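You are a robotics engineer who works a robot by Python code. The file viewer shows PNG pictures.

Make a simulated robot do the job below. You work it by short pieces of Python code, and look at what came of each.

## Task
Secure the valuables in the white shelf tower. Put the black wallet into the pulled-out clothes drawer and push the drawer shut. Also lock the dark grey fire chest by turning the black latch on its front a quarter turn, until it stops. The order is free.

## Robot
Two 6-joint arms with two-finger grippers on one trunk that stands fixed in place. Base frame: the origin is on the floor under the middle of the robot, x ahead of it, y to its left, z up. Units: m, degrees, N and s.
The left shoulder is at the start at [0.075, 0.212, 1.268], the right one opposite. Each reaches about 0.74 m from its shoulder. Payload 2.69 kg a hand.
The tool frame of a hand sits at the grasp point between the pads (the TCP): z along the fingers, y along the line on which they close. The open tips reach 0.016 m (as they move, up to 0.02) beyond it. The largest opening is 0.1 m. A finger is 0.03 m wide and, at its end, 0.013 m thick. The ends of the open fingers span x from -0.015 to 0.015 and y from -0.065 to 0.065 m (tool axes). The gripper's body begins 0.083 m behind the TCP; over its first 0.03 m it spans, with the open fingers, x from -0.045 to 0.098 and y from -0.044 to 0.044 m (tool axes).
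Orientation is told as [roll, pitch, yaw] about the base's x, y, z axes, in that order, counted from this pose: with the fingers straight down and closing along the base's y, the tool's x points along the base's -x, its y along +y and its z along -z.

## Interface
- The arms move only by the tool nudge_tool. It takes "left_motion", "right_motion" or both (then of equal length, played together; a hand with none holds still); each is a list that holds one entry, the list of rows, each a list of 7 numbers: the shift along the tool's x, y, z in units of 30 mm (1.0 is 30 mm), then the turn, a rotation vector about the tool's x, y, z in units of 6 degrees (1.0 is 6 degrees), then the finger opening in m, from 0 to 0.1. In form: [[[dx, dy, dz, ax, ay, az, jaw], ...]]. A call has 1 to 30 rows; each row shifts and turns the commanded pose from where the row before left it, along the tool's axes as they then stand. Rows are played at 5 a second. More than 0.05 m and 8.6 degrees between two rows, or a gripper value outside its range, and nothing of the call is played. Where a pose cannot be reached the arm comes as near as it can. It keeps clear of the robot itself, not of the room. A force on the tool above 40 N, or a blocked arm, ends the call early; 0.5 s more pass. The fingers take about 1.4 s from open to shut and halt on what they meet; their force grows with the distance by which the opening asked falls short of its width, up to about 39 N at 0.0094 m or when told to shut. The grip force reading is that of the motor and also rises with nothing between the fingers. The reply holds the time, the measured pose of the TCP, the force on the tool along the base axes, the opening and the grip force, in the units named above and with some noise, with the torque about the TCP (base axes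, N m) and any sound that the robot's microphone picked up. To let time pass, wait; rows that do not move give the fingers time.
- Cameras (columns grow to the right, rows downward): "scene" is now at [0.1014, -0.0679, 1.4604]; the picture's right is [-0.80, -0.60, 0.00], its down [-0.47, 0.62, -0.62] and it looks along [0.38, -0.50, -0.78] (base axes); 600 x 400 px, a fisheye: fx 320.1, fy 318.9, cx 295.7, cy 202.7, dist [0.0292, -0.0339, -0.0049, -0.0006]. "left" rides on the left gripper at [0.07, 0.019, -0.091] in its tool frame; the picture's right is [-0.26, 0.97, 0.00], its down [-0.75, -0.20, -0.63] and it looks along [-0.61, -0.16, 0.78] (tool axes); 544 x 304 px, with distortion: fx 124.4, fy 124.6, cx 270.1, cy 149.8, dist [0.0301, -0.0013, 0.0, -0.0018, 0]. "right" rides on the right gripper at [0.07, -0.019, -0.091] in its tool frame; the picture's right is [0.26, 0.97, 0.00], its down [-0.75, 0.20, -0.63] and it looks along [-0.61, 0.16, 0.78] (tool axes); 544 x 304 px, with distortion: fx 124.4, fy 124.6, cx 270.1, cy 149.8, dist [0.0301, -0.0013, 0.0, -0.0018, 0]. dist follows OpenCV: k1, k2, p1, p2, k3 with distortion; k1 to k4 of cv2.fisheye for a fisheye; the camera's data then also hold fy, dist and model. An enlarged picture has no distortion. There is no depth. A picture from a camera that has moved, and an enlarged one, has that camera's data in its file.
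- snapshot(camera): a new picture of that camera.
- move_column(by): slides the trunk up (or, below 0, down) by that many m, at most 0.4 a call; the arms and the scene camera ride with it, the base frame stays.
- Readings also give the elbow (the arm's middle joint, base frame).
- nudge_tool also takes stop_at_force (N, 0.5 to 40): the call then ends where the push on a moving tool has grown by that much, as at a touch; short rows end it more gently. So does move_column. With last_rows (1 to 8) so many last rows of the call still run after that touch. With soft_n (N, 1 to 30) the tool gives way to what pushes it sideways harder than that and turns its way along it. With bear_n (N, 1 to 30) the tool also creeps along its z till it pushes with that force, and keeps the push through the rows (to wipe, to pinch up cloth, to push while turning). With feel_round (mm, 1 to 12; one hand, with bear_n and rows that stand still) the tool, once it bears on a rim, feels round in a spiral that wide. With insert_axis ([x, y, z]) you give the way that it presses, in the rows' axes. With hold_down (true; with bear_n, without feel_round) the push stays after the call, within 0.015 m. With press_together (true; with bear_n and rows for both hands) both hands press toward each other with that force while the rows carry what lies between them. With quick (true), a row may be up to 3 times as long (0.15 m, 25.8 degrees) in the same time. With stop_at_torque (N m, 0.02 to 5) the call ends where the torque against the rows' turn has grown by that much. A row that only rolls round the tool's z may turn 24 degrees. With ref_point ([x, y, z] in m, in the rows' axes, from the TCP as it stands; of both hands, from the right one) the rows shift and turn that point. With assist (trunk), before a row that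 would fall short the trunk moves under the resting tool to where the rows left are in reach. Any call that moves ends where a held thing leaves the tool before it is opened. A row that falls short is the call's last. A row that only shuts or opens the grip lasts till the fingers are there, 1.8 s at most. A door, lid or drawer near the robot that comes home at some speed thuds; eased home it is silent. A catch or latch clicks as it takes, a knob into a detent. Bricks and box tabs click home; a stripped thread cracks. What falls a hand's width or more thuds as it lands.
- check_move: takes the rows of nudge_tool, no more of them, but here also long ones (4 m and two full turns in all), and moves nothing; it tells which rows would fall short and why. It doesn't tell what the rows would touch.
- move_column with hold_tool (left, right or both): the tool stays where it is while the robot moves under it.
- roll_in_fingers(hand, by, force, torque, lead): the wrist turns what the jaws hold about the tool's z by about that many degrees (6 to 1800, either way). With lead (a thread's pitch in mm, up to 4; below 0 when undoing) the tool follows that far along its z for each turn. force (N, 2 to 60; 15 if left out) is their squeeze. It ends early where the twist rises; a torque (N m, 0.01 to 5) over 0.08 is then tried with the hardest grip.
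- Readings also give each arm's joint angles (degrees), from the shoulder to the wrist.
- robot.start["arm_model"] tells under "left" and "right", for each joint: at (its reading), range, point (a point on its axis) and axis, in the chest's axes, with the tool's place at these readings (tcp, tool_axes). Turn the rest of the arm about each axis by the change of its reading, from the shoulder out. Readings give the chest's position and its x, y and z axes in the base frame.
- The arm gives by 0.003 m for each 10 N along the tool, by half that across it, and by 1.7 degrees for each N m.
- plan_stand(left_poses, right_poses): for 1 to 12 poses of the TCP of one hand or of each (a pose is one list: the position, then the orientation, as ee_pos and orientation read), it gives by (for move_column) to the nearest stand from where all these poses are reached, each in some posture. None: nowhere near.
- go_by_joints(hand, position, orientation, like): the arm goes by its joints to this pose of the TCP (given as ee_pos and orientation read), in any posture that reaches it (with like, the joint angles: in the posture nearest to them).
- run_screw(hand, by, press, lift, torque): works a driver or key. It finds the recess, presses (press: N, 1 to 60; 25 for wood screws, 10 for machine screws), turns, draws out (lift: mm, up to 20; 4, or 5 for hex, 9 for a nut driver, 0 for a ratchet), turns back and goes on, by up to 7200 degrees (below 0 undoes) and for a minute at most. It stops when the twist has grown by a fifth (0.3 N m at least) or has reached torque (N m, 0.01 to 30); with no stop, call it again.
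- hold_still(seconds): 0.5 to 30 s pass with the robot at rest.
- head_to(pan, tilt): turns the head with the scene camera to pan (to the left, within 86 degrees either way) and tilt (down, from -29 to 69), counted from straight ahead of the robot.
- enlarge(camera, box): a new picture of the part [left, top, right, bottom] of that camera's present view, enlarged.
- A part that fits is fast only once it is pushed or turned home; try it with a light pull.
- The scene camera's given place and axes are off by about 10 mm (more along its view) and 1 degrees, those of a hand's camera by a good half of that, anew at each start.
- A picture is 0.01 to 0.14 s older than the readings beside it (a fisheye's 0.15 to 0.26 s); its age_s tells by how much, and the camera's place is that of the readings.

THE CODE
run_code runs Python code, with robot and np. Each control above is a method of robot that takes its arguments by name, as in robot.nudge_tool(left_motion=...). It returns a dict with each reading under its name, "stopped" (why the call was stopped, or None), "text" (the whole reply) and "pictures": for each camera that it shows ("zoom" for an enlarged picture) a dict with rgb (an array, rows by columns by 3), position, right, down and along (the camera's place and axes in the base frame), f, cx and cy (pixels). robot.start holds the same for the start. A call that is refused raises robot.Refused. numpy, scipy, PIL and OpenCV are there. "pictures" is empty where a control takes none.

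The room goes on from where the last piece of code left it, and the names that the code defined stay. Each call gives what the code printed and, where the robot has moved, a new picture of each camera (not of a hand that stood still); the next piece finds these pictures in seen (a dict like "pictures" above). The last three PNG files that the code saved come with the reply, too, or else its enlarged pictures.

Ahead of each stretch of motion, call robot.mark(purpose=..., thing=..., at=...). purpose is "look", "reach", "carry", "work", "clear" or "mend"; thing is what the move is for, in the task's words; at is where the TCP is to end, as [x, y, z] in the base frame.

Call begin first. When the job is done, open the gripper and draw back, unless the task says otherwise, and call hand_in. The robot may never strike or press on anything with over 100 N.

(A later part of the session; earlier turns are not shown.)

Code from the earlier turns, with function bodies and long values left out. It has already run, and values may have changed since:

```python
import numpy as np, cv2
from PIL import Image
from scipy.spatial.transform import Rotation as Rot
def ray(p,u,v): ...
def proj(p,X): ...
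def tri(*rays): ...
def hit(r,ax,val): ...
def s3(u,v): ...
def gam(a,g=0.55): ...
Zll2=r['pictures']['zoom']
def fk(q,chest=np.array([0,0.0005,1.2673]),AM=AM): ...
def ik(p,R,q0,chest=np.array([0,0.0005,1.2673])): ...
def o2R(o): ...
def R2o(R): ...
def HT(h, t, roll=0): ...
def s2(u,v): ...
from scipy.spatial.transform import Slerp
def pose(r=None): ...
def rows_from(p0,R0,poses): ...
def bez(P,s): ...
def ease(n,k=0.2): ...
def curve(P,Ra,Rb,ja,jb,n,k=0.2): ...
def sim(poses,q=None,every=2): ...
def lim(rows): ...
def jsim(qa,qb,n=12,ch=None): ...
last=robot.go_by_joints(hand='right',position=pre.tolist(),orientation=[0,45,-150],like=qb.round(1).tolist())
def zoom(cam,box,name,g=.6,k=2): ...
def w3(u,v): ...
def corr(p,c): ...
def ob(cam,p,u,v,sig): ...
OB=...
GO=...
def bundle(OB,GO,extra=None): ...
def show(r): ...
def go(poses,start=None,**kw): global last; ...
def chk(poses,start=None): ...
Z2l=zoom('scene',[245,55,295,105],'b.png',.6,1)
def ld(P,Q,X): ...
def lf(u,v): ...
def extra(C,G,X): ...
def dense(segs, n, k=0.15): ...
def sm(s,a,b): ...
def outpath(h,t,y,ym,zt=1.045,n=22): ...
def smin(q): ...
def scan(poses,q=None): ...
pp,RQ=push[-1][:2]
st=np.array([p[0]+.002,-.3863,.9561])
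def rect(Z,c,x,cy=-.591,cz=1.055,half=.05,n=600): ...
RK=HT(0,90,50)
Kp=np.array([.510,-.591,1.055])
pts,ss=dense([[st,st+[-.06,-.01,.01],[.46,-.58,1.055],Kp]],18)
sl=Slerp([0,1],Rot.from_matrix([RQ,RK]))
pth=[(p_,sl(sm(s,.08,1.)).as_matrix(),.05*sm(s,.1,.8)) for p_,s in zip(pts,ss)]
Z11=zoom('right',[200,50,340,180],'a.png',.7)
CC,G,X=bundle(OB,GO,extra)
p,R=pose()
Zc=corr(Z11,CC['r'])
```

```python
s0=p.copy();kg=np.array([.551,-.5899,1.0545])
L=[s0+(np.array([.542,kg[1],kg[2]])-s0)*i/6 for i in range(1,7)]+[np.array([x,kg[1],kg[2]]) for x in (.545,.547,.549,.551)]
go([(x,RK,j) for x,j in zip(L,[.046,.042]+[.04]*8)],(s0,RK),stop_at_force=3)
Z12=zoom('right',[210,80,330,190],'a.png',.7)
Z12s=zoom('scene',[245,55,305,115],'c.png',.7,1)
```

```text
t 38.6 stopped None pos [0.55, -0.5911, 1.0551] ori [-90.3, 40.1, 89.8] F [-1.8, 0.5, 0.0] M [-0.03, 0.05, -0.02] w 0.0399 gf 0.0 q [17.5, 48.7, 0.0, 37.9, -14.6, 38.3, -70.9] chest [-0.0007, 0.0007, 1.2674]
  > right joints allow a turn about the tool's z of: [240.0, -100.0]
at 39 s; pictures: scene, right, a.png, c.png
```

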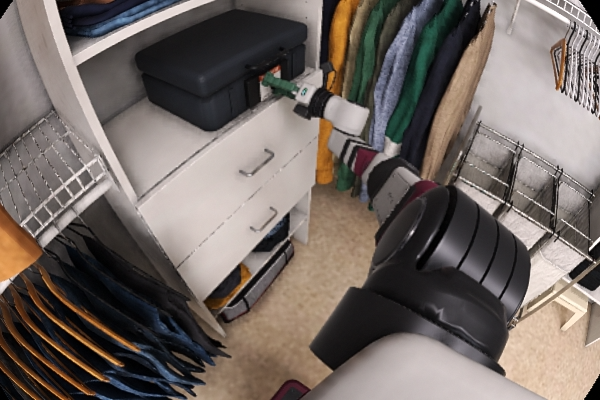

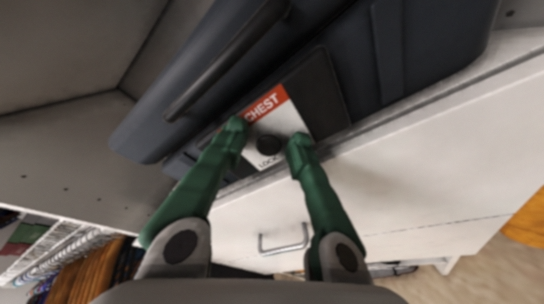

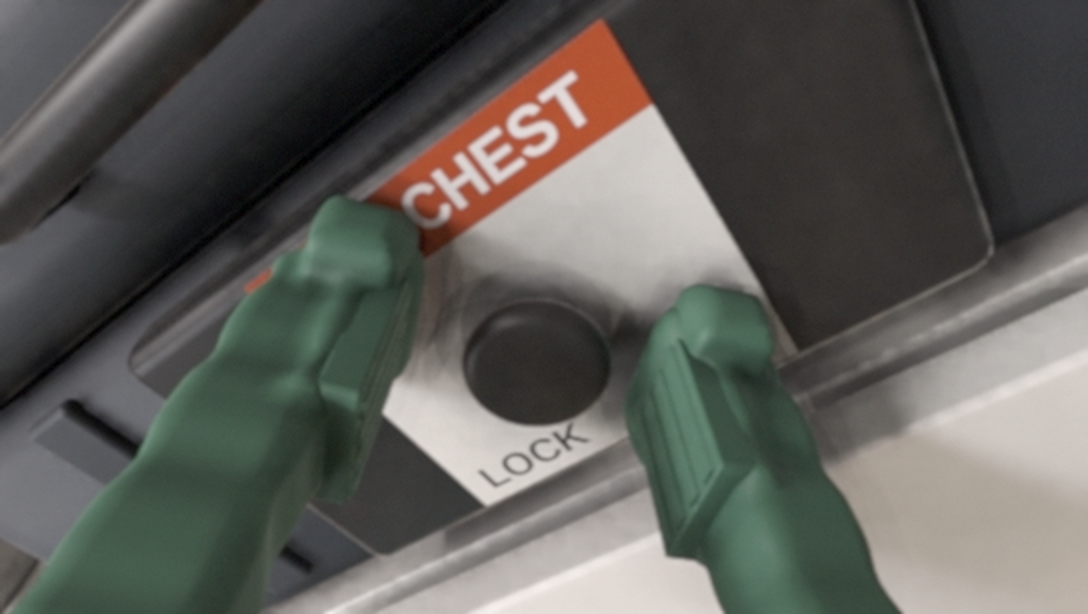

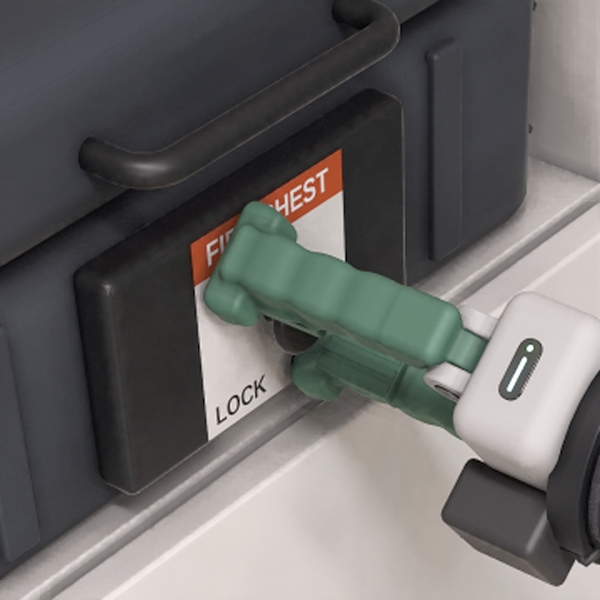

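```python
robot.mark(purpose='work',thing='black latch',at=[.55,-.59,1.0545])
kc=kg+[-.0007,.0007,-.0003]
go([(kc,RK,.03),(kc,RK,0),(kc,RK,0),(kc,RK,0)],(kg,RK))
Rg=pose()[1]
Z13=zoom('right',[210,80,330,190],'a.png',.6)
def rolled():return Rot.from_matrix(Rg.T@pose()[1]).as_rotvec(degrees=True)
if 0.018<last['right_width']<0.032:
    last=robot.nudge_tool(right_motion=[[[0,0,0,0,0,5/6,0]]*21],stop_at_torque=0.25);show(last);print(rolled())
Z14=zoom('right',[210,80,330,190],'b.png',.6)
Z14s=zoom('scene',[245,55,305,115],'c.png',.7,1)
```

```text
t 40.1 stopped None pos [0.5495, -0.5908, 1.0551] ori [-90.1, 40.0, 89.9] F [2.5, -3.4, -0.4] M [-0.05, 0.0, -0.04] w 0.0218 gf 38.9 q [17.1, 48.7, 0.0, 38.7, -14.4, 37.5, -71.0] chest [0.0015, -0.0019, 1.2667]
  > right joints allow a turn about the tool's z of: [240.0, -100.0]
t 40.9 stopped stopped in row 2 (right hand): the torque grew by the amount asked; the commanded pose is now the measured one pos [0.5496, -0.5908, 1.0551] ori [-90.1, 39.3, 89.8] F [1.5, -1.4, -0.2] M [0.19, -0.05, 0.01] w 0.0218 gf 38.8 q [17.2, 48.7, 0.0, 38.5, -14.5, 37.5, -70.3] chest [0.0011, -0.0017, 1.2667]
  > right joints allow a turn about the tool's z of: [240.0, -100.0]
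  > stopped in row 2 (right hand): the torque grew by the amount asked; the commanded pose is now the measured one
[-0.0638  0.0782  0.6999]
at 41 s; pictures: scene, right, a.png, b.png, c.png
```

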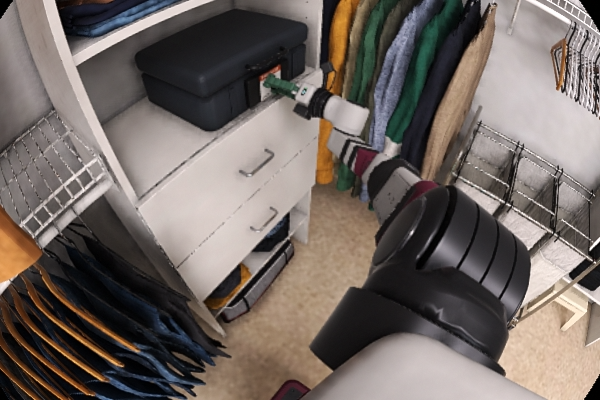

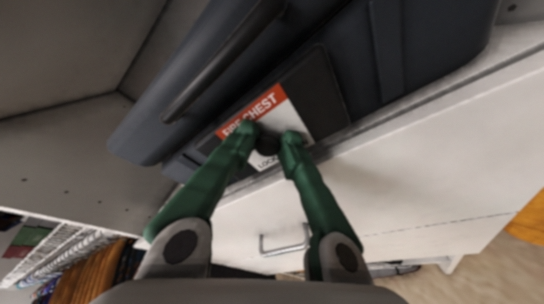

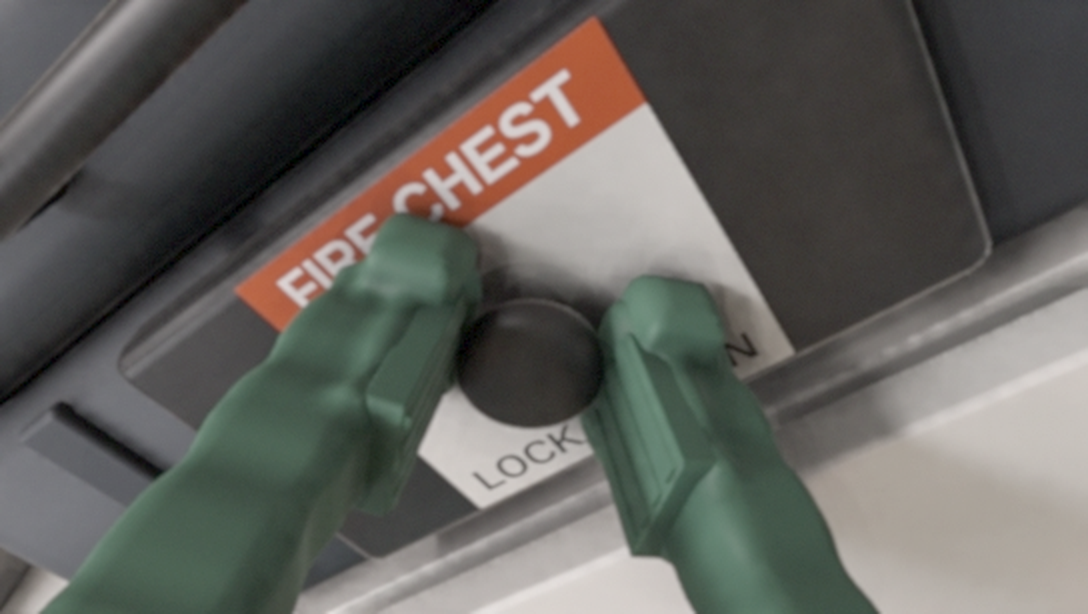

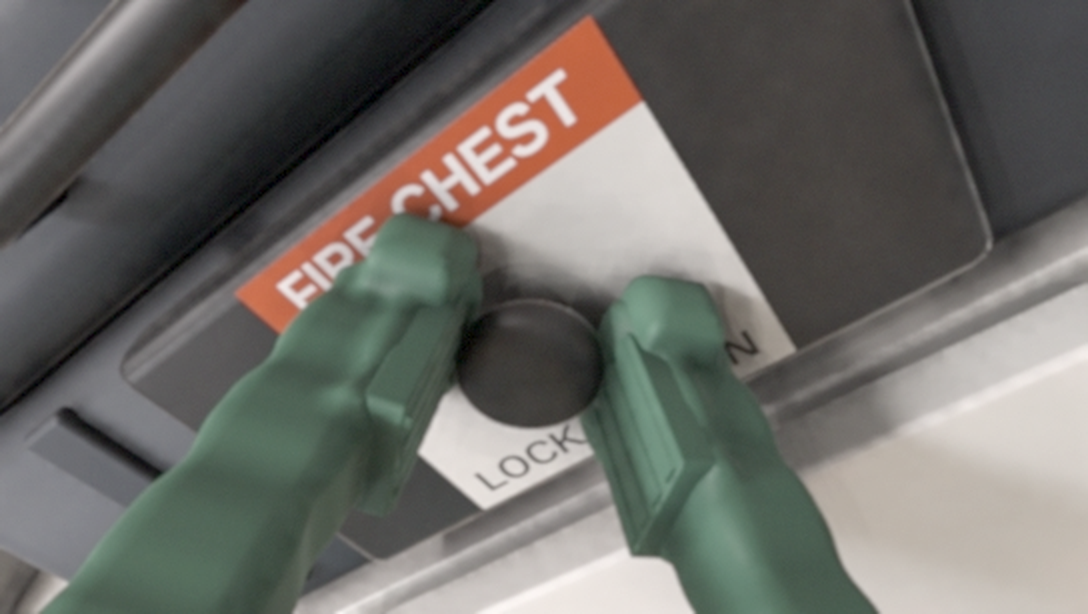

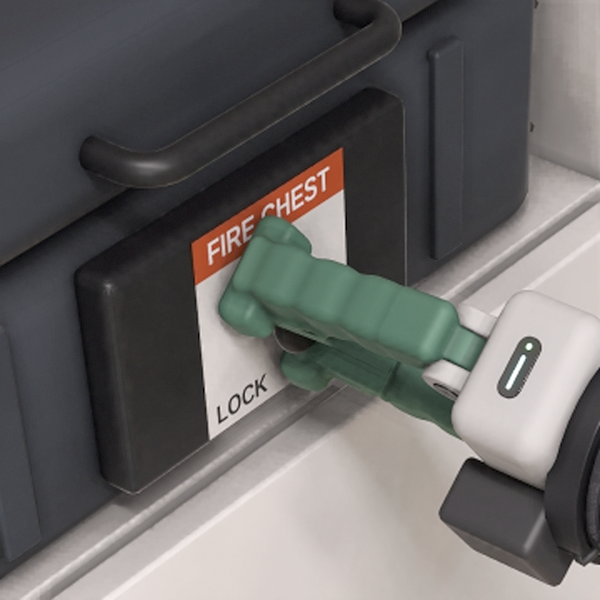

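```python
steps=[1.5,2,2.5,3,4]+[5]*14+[3,2,2,2,2,2,2]
print(sum(steps))
last=robot.nudge_tool(right_motion=[[[0,0,0,0,0,-a/6,0] for a in steps]],stop_at_torque=0.25);show(last);print(rolled())
Z15=zoom('right',[210,80,330,190],'b.png',.6)
Z15s=zoom('scene',[245,55,305,115],'c.png',.7,1)
```

```text
98.0
t 41.7 stopped stopped in row 3 (right hand): the torque grew by the amount asked; the commanded pose is now the measured one pos [0.5495, -0.5908, 1.0551] ori [-90.1, 41.0, 89.8] F [-0.9, -0.3, 1.0] M [-0.29, 0.02, -0.01] w 0.0218 gf 39.0 q [17.2, 48.7, 0.0, 38.4, -14.5, 37.6, -71.8] chest [0.0014, -0.0014, 1.2667]
  > right joints allow a turn about the tool's z of: [240.0, -100.0]
  > stopped in row 3 (right hand): the torque grew by the amount asked; the commanded pose is now the measured one
[-0.0649  0.0743 -1.0001]
at 42 s; pictures: scene, b.png, c.png
```

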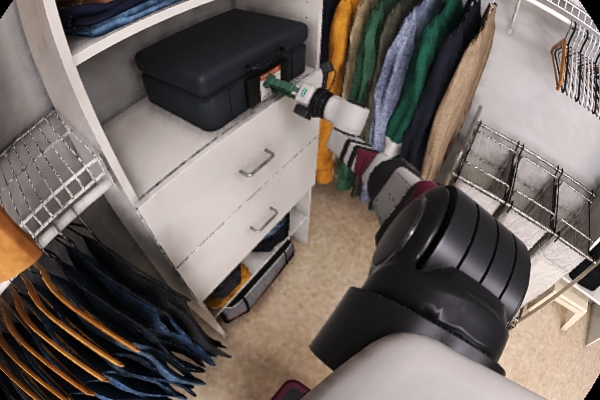

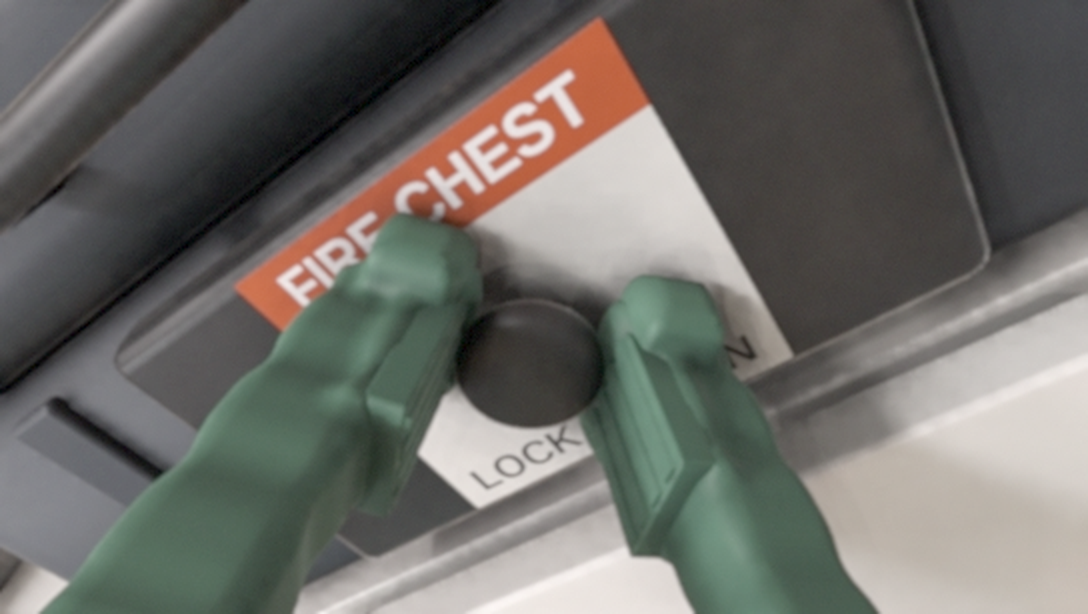

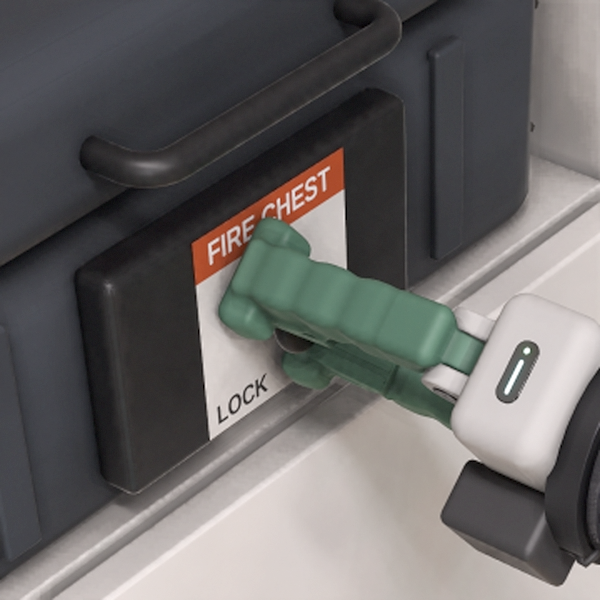

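```python
last=robot.hold_still(seconds=0.5);show(last);print(rolled())
```

```text
t 42.2 stopped None pos [0.5496, -0.5908, 1.0551] ori [-90.2, 40.6, 89.8] F [1.0, -1.3, 0.6] M [-0.2, 0.02, 0.0] w 0.0218 gf 38.2 q [17.2, 48.7, 0.0, 38.5, -14.5, 37.6, -71.5] chest [0.0014, -0.0014, 1.2667]
[ 0.0353  0.0747 -0.6002]
at 42 s; pictures: scene
```

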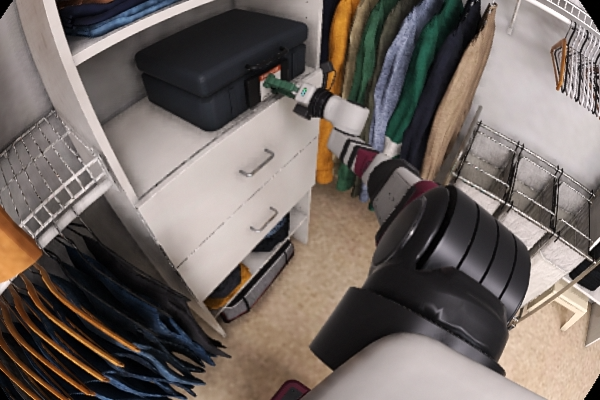

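```python
steps=[2,3,4]+[4.5]*15+[3.5]
print(sum(steps))
last=robot.nudge_tool(right_motion=[[[0,0,0,0,0,a/6,0] for a in steps]],stop_at_torque=0.3);show(last);print(rolled())
Z16=zoom('right',[210,80,330,190],'b.png',.6)
Z16s=zoom('scene',[245,55,305,115],'c.png',.7,1)
```

```text
80.0
t 43.1 stopped stopped in row 3 (right hand): the torque grew by the amount asked; the commanded pose is now the measured one pos [0.5496, -0.5908, 1.0551] ori [-90.1, 38.7, 89.9] F [0.0, -0.7, 0.6] M [0.25, -0.07, -0.01] w 0.0218 gf 39.1 q [17.2, 48.7, 0.0, 38.6, -14.4, 37.5, -69.7] chest [0.0013, -0.0017, 1.2667]
  > right joints allow a turn about the tool's z of: [240.0, -100.0]
  > stopped in row 3 (right hand): the torque grew by the amount asked; the commanded pose is now the measured one
[-0.      0.0023  1.3   ]
at 43 s; pictures: scene, b.png, c.png
```

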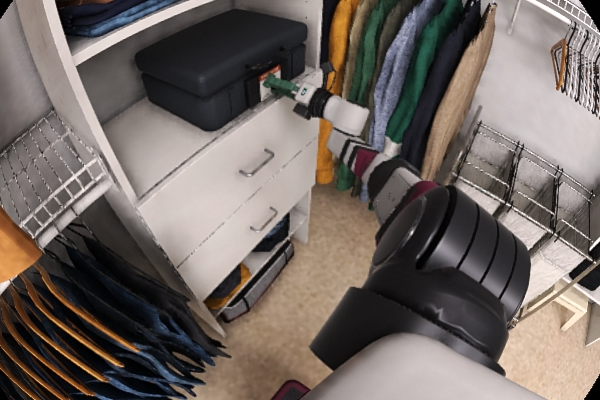

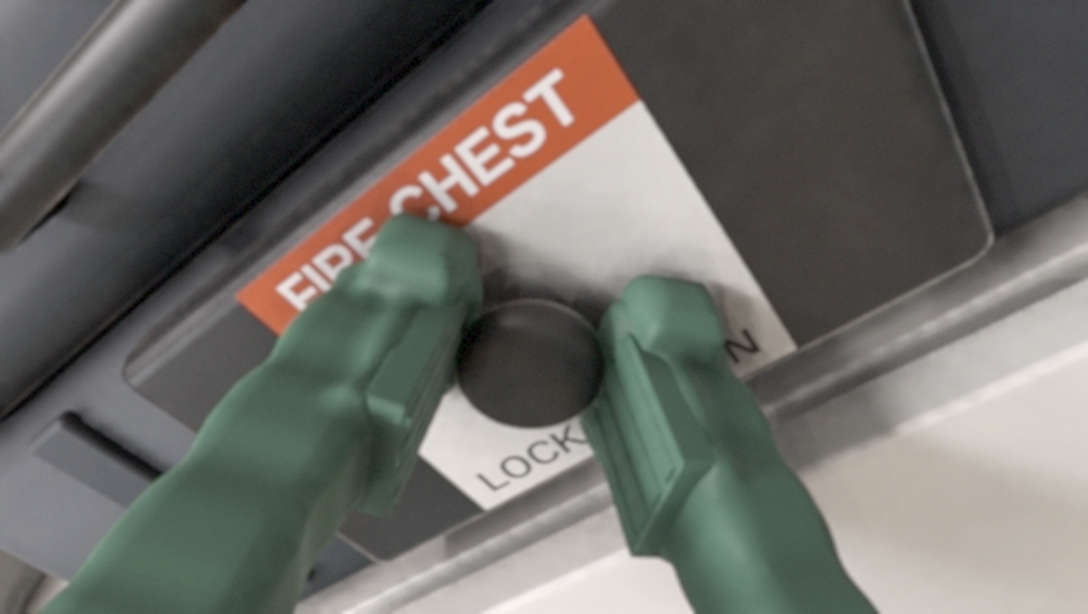

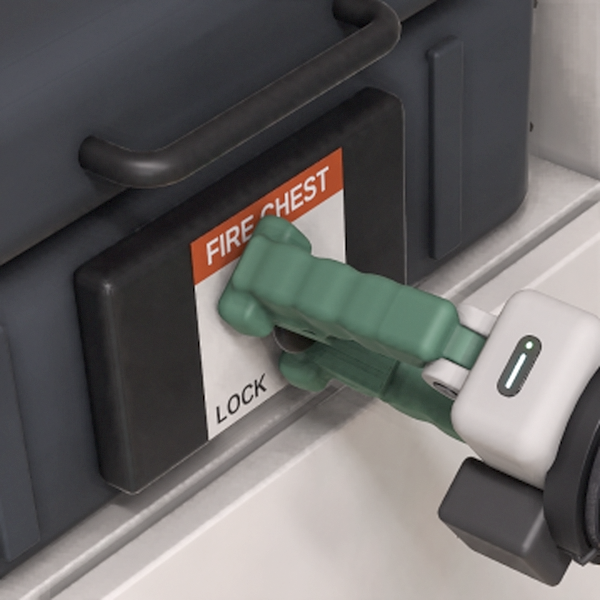

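```python
steps=[1,1.5,2,2,2,2,2,1.5,1]
last=robot.nudge_tool(right_motion=[[[0,0,0,0,0,-a/6,0] for a in steps]],stop_at_torque=0.55);show(last);print(rolled())
Z17=zoom('right',[245,120,295,170],'b.png',.45)
```

```text
t 46.4 stopped None pos [0.5496, -0.5907, 1.0552] ori [-90.0, 53.4, 89.9] F [-0.7, 1.7, 0.0] M [0.28, -0.05, 0.03] w 0.0218 gf 38.4 q [17.4, 48.7, 0.0, 38.1, -14.6, 37.8, -84.5] chest [0.0011, -0.0002, 1.2675]
  > right joints allow a turn about the tool's z of: [250.0, -80.0]
[ -0.0995  -0.0117 -13.4   ]
at 46 s; pictures: scene, right, b.png
```

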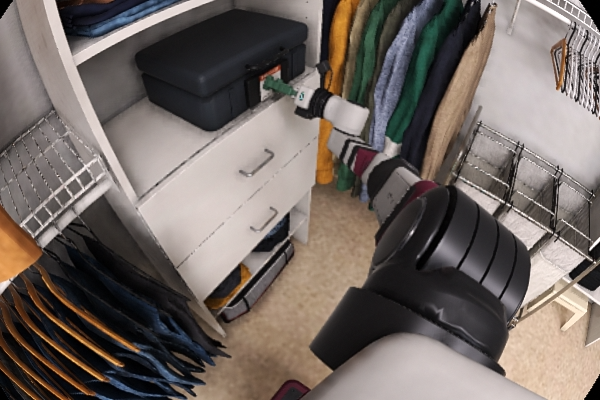

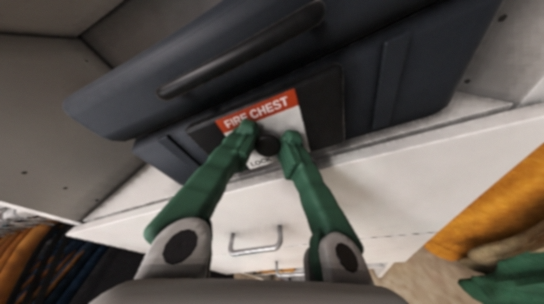

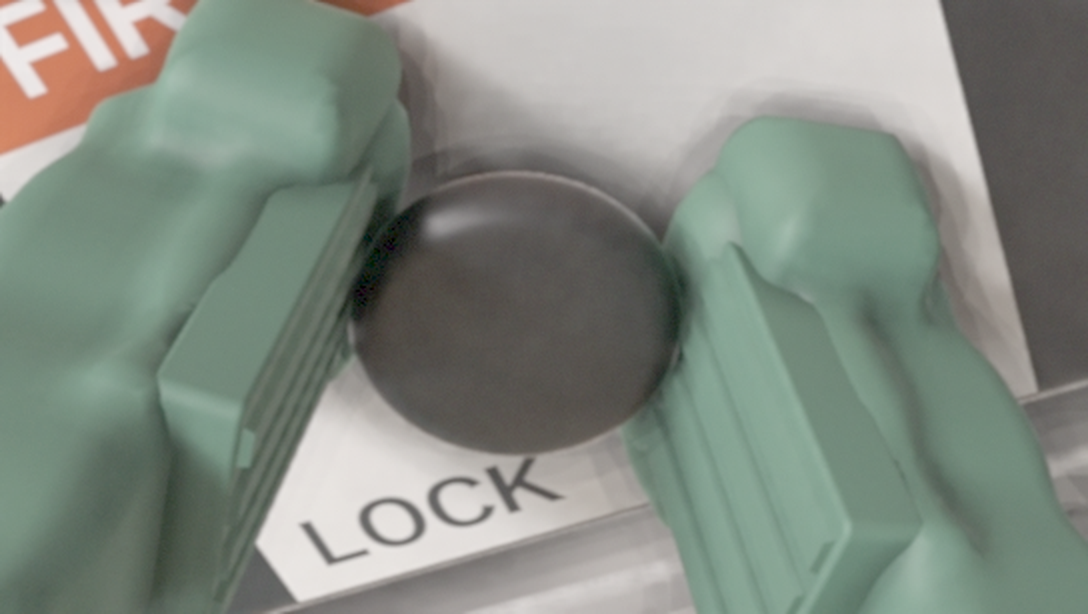

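```python
steps=[2,3]+[4]*13+[2]*14
last=robot.nudge_tool(right_motion=[[[0,0,0,0,0,-a/6,0] for a in steps]],stop_at_torque=0.33);show(last);print(rolled())
Z18=zoom('right',[210,80,330,190],'b.png',.6)
Z18s=zoom('scene',[245,55,305,115],'c.png',.7,1)
```

```text
t 47.4 stopped stopped in row 3 (right hand): the torque grew by the amount asked; the commanded pose is now the measured one pos [0.5496, -0.5906, 1.0553] ori [-90.1, 56.1, 89.9] F [0.1, -1.9, 0.6] M [-0.33, -0.03, 0.03] w 0.0218 gf 39.0 q [17.1, 48.7, 0.0, 38.7, -14.4, 37.5, -87.0] chest [0.0015, -0.0007, 1.2675]
  > right joints allow a turn about the tool's z of: [260.0, -80.0]
  > stopped in row 3 (right hand): the torque grew by the amount asked; the commanded pose is now the measured one
[ -0.      -0.0281 -16.1   ]
at 47 s; pictures: scene, b.png, c.png
```

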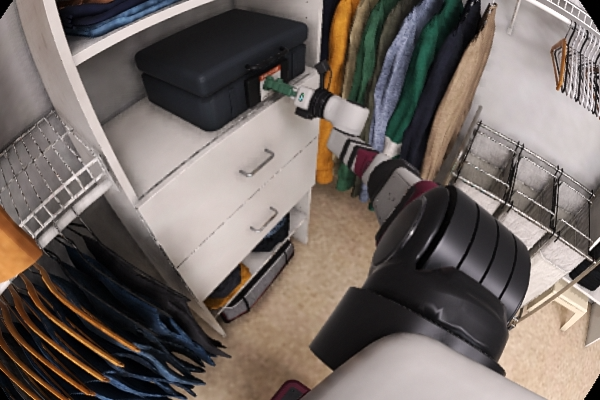

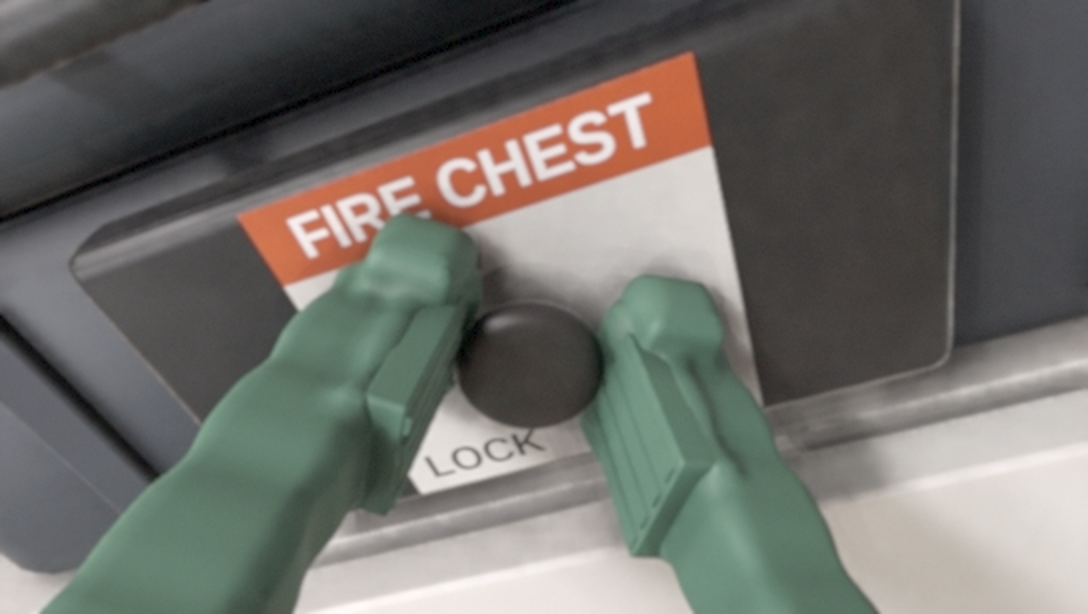

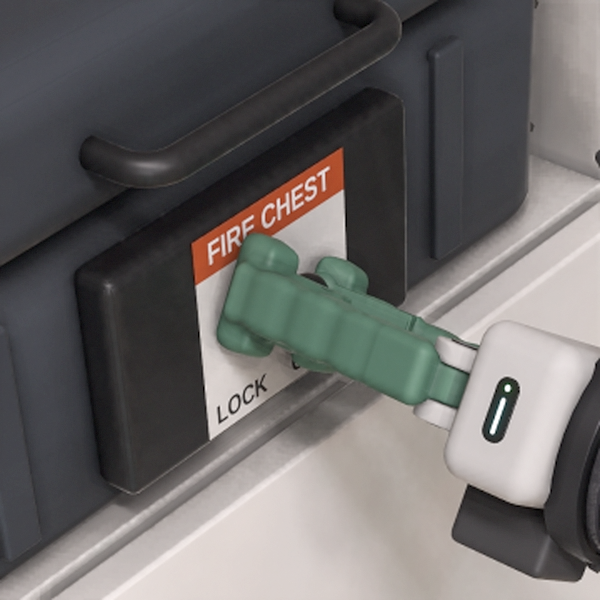

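```python
def avg(cam,box,n=24):
    A=[robot.enlarge(camera=cam,box=box)['pictures']['zoom'] for _ in range(n)]
    S=np.array([a['rgb'] for a in A],float);print('noise',S.std(0).mean(),S.shape)
    Z=dict(A[-1]);Z['avg']=S.mean(0);return Z
def stretch(Z,name,lo=None,hi=None,k=2,sig=12):
    g=Z['avg'].mean(2).astype(np.float32);hp=g-cv2.GaussianBlur(g,(0,0),sig)
    a=np.clip((g-5)/60*255,0,255);b=np.clip(128+hp*50,0,255)
    im=np.vstack([a,b]).astype(np.uint8);Image.fromarray(im).resize((im.shape[1]*k,im.shape[0]*k),Image.BICUBIC).save(name)
A1=avg('right',[254,131,286,159]);stretch(A1,'a.png')
Image.fromarray(gam(A1['avg'],.5)).resize((1088,614)).save('b.png')
Image.fromarray(gam(A1['avg'],.5)).resize((544,307)).save('c.png')
print(robot.snapshot(camera='right')['text'])
```

```text
noise 3.4850944526621834 (24, 307, 544, 3)
taken
at 47 s; pictures: a.png, b.png, c.png
```

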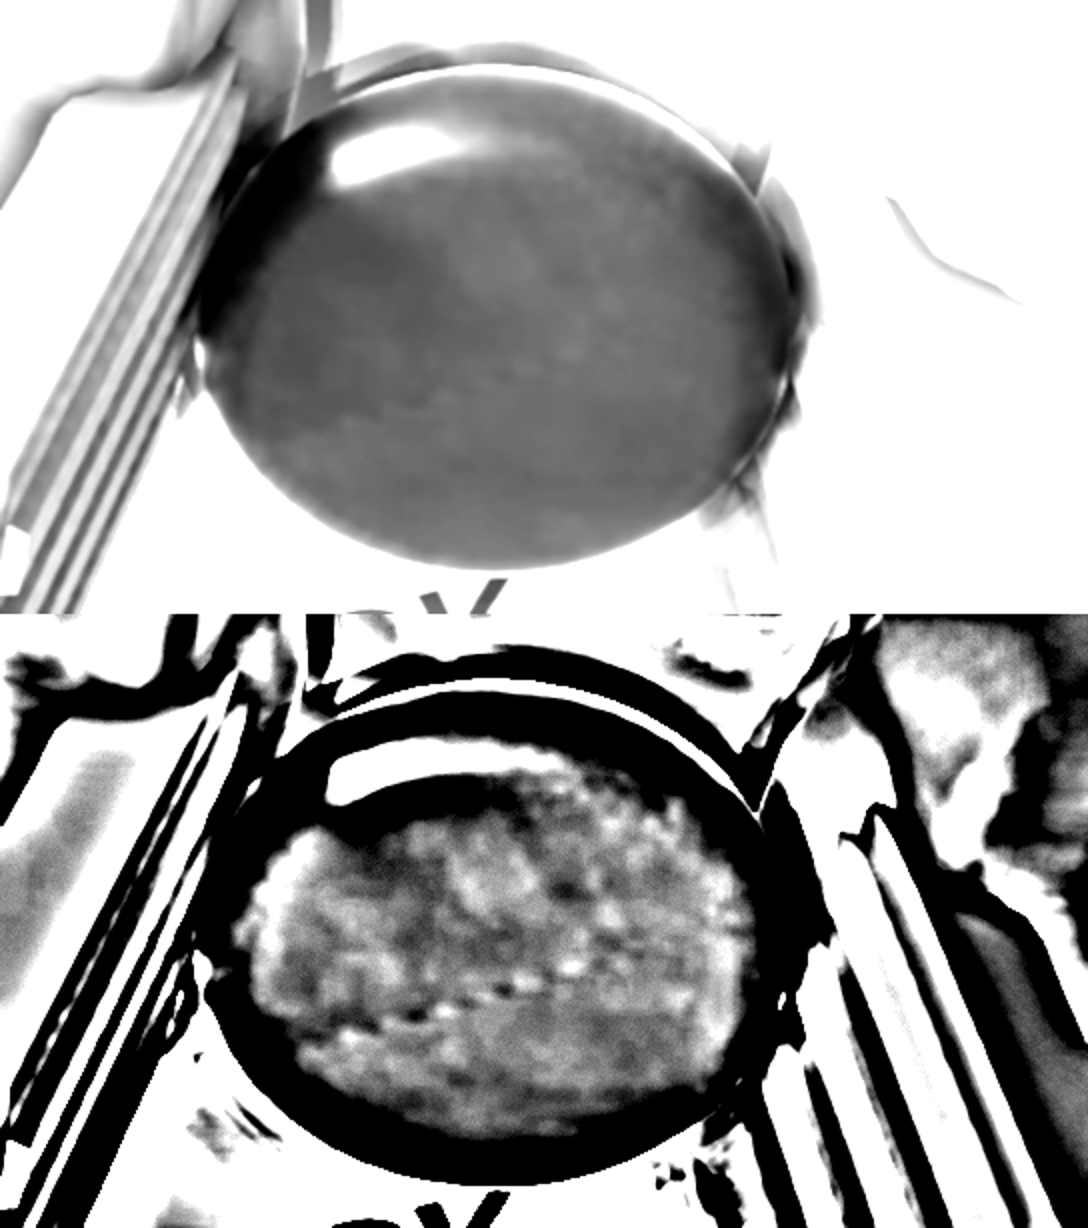

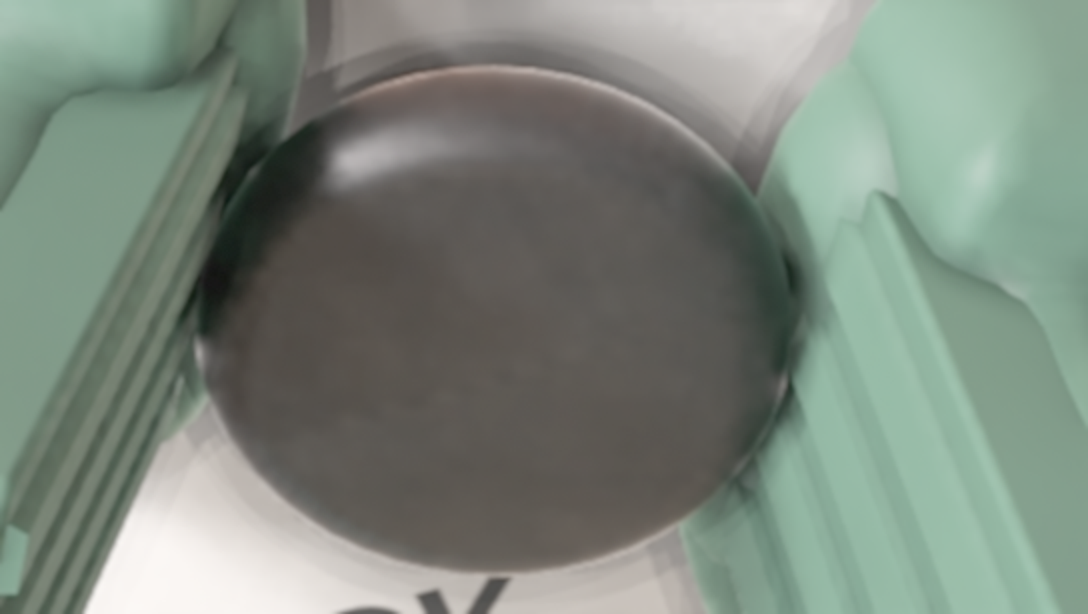

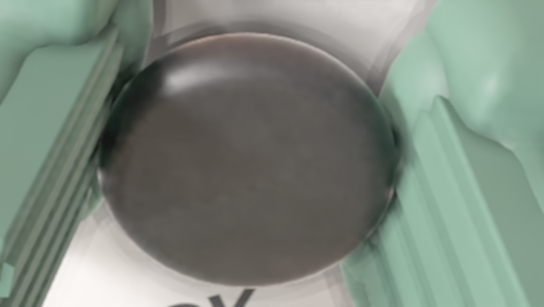

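```python
A1=avg('right',[254,131,286,159],70);A1['pose']=pose()
steps=[1.5,2.5]+[3]*8+[2]
last=robot.nudge_tool(right_motion=[[[0,0,0,0,0,-a/6,0] for a in steps]],stop_at_torque=0.55);show(last);print(rolled())
A2=avg('right',[254,131,286,159],70);A2['pose']=pose();stretch(A2,'a.png')
def face(Z,n=300,half=.0125):
    # knob face seen in the tool frame
    p,R=Z['pose'];Zc=corr(Z,CC['r'])
    o,d=ray(Zc,249,165);c=o+d*((p[0]+.0045)-o[0])/d[0]
    u=np.linspace(-half,half,n);U,V=np.meshgrid(u,u)
    P=c+U.reshape(-1,1)*R[:,1]-V.reshape(-1,1)*R[:,0]
    uv=proj(Zc,P).reshape(n,n,2).astype(np.float32)
    g=cv2.remap(Z['avg'].mean(2).astype(np.float32),uv[...,0],uv[...,1],cv2.INTER_LINEAR)
    m=(np.hypot(U,V)<.0085).astype(np.float32)
    bl=lambda a,s:cv2.GaussianBlur(a*m,(0,0),s)/(cv2.GaussianBlur(m,(0,0),s)+1e-6)
    return (bl(g,1.5)-bl(g,7))*m,m
def turn_of(Za,Zb):
    a,m=face(Za);b,_=face(Zb);m=cv2.erode(m,np.ones((21,21)));res=[]
    for ang in range(-100,101,2):
        ar=cv2.warpAffine(a,cv2.getRotationMatrix2D((149.5,149.5),ang,1),(300,300))
        t=(np.clip(ar,-.7,.7)*m)[30:-30,30:-30]
        res.append((cv2.matchTemplate(np.clip(b,-.7,.7)[15:-15,15:-15],t,cv2.TM_CCOEFF_NORMED).max(),ang))
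    res.sort(reverse=True);return [(round(float(c),2),g) for c,g in res[:8]],a,b
res,a,b=turn_of(A1,A2);print(res)
Image.fromarray(np.clip(128+np.hstack([a,b])*130,0,255).astype(np.uint8)).resize((1200,600)).save('b.png')
```

```text
noise 3.9322372509858434 (70, 307, 544, 3)
t 48.3 stopped stopped in row 3 (right hand): the torque grew by the amount asked; the commanded pose is now the measured one pos [0.5496, -0.5906, 1.0553] ori [-90.2, 57.8, 89.8] F [1.6, -1.1, -0.6] M [-0.38, 0.03, 0.01] w 0.0218 gf 39.3 q [17.2, 48.7, 0.0, 38.5, -14.4, 37.6, -88.7] chest [0.0015, -0.0004, 1.2675]
  > right joints allow a turn about the tool's z of: [260.0, -80.0]
  > stopped in row 3 (right hand): the torque grew by the amount asked; the commanded pose is now the measured one
[  0.0235   0.0194 -17.8001]
noise 3.772642668601545 (70, 307, 544, 3)
[(0.47, 0), (0.47, -2), (0.43, 2), (0.42, -4), (0.37, 4), (0.36, -6), (0.31, 6), (0.29, -8)]
at 48 s; pictures: scene, a.png, b.png
```

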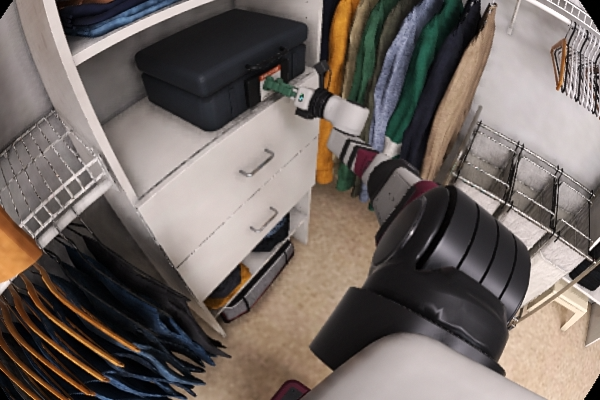

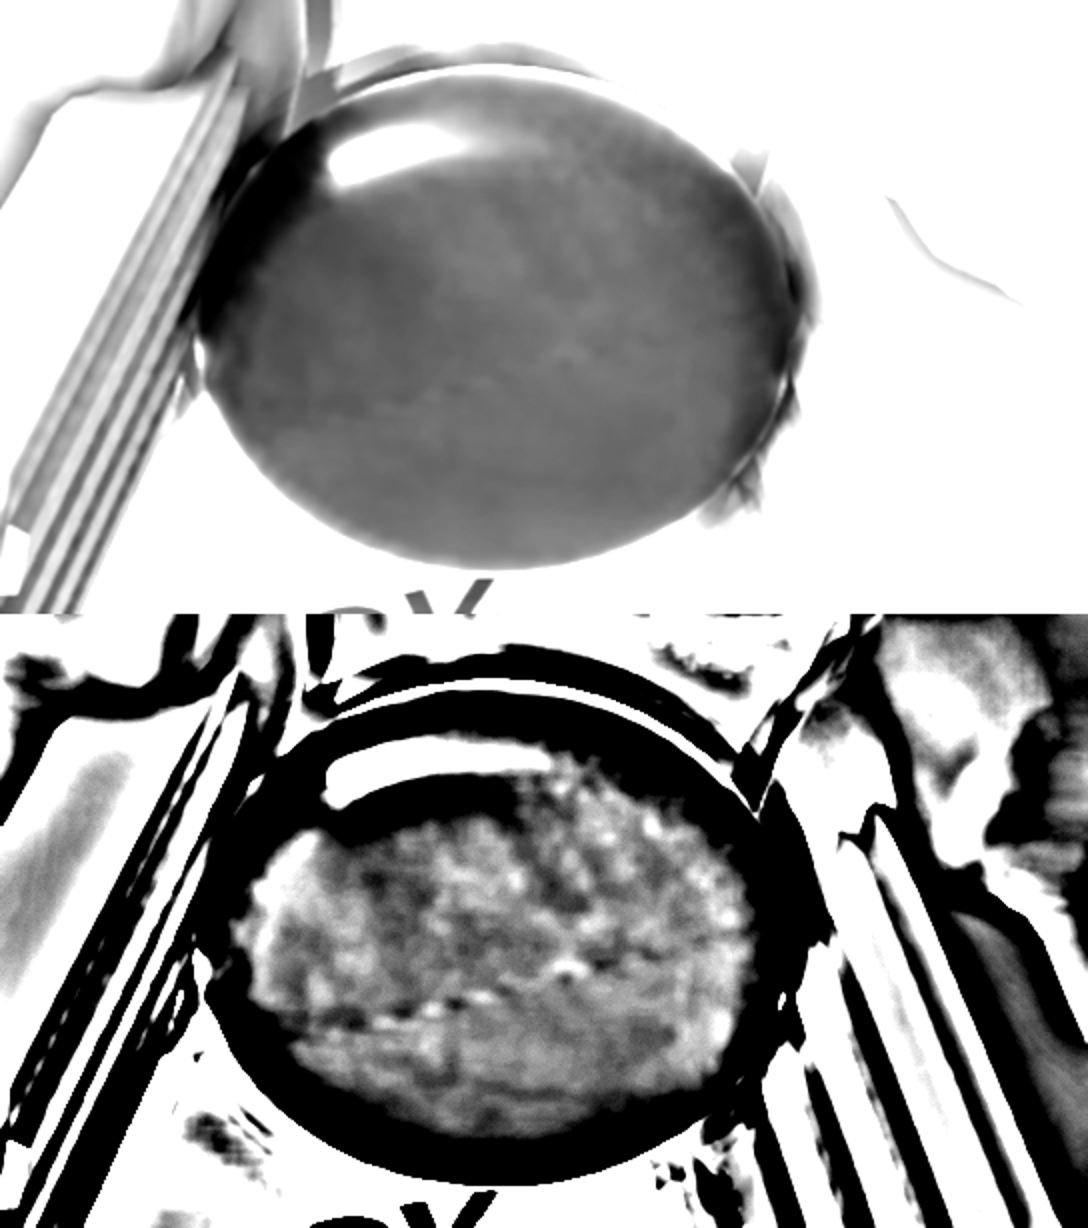

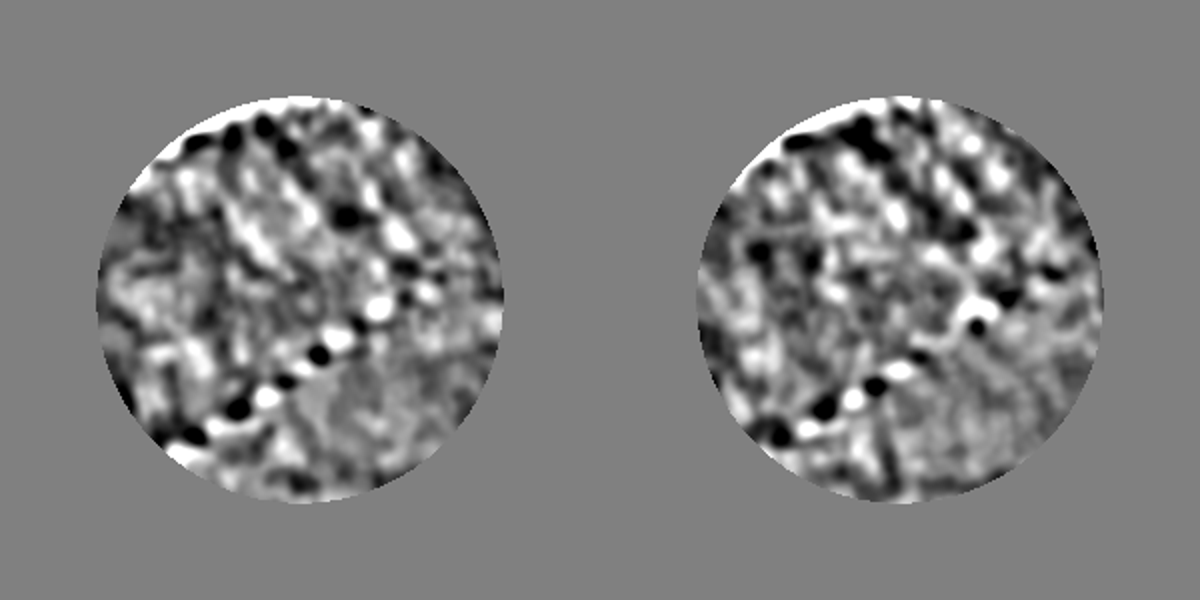

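```python
print(last['text'])
B1=avg('scene',[262,73,284,95],6);Image.fromarray(gam(B1['avg'],.7)).resize((1000,1000),Image.LANCZOS).save('a.png')
B2=avg('left',[92,190,118,212],6);Image.fromarray(gam(B2['avg'],.7)[::-1,::-1]).resize((1088,614),Image.LANCZOS).save('b.png')
B3=avg('right',[240,115,305,175],10);Image.fromarray(gam(B3['avg'],.8)).resize((1088,614),Image.LANCZOS).save('c.png')
```

```text
t: 48.3
left_ee_pos: [0.2721, 0.2857, 1.2794]
left_orientation: [-0.1, 0.0, 0.0]
left_wrist_force: [-1.0, 0.9, -0.4]
left_moment: [0.0, -0.02, 0.0]
left_width: 0.0998
left_finger_force: 0.0
left_joint angles: [15.2, 136.9, 0.0, 114.6, -41.0, 86.1, -159.0]
left_elbow: [0.0628, 0.4061, 1.4809]
right_ee_pos: [0.5496, -0.5906, 1.0553]
right_orientation: [-90.2, 57.8, 89.8]
right_wrist_force: [1.6, -1.1, -0.6]
right_moment: [-0.38, 0.03, 0.01]
right_width: 0.0218
right_finger_force: 39.3
right_joint angles: [17.2, 48.7, 0.0, 38.5, -14.4, 37.6, -88.7]
right_elbow: [0.173, -0.4236, 1.0953]
right joints allow a turn about the tool's z of: [260.0, -80.0]
trunk travel left (down, up): [-0.825, 0.115]
chest position: [0.0015, -0.0004, 1.2675]
chest axes: [[1.0, -0.0001, -0.0007], [0.0001, 1.0, 0.0005], [0.0007, -0.0005, 1.0]]
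head pan, tilt: [-52.9, 51.5]
stopped in row 3 (right hand): the torque grew by the amount asked; the commanded pose is now the measured one
noise 0.669763865906933 (6, 600, 600, 3)
noise 3.170707030993258 (6, 307, 544, 3)
noise 2.7821609996254444 (10, 307, 544, 3)
at 48 s; pictures: a.png, b.png, c.png
```

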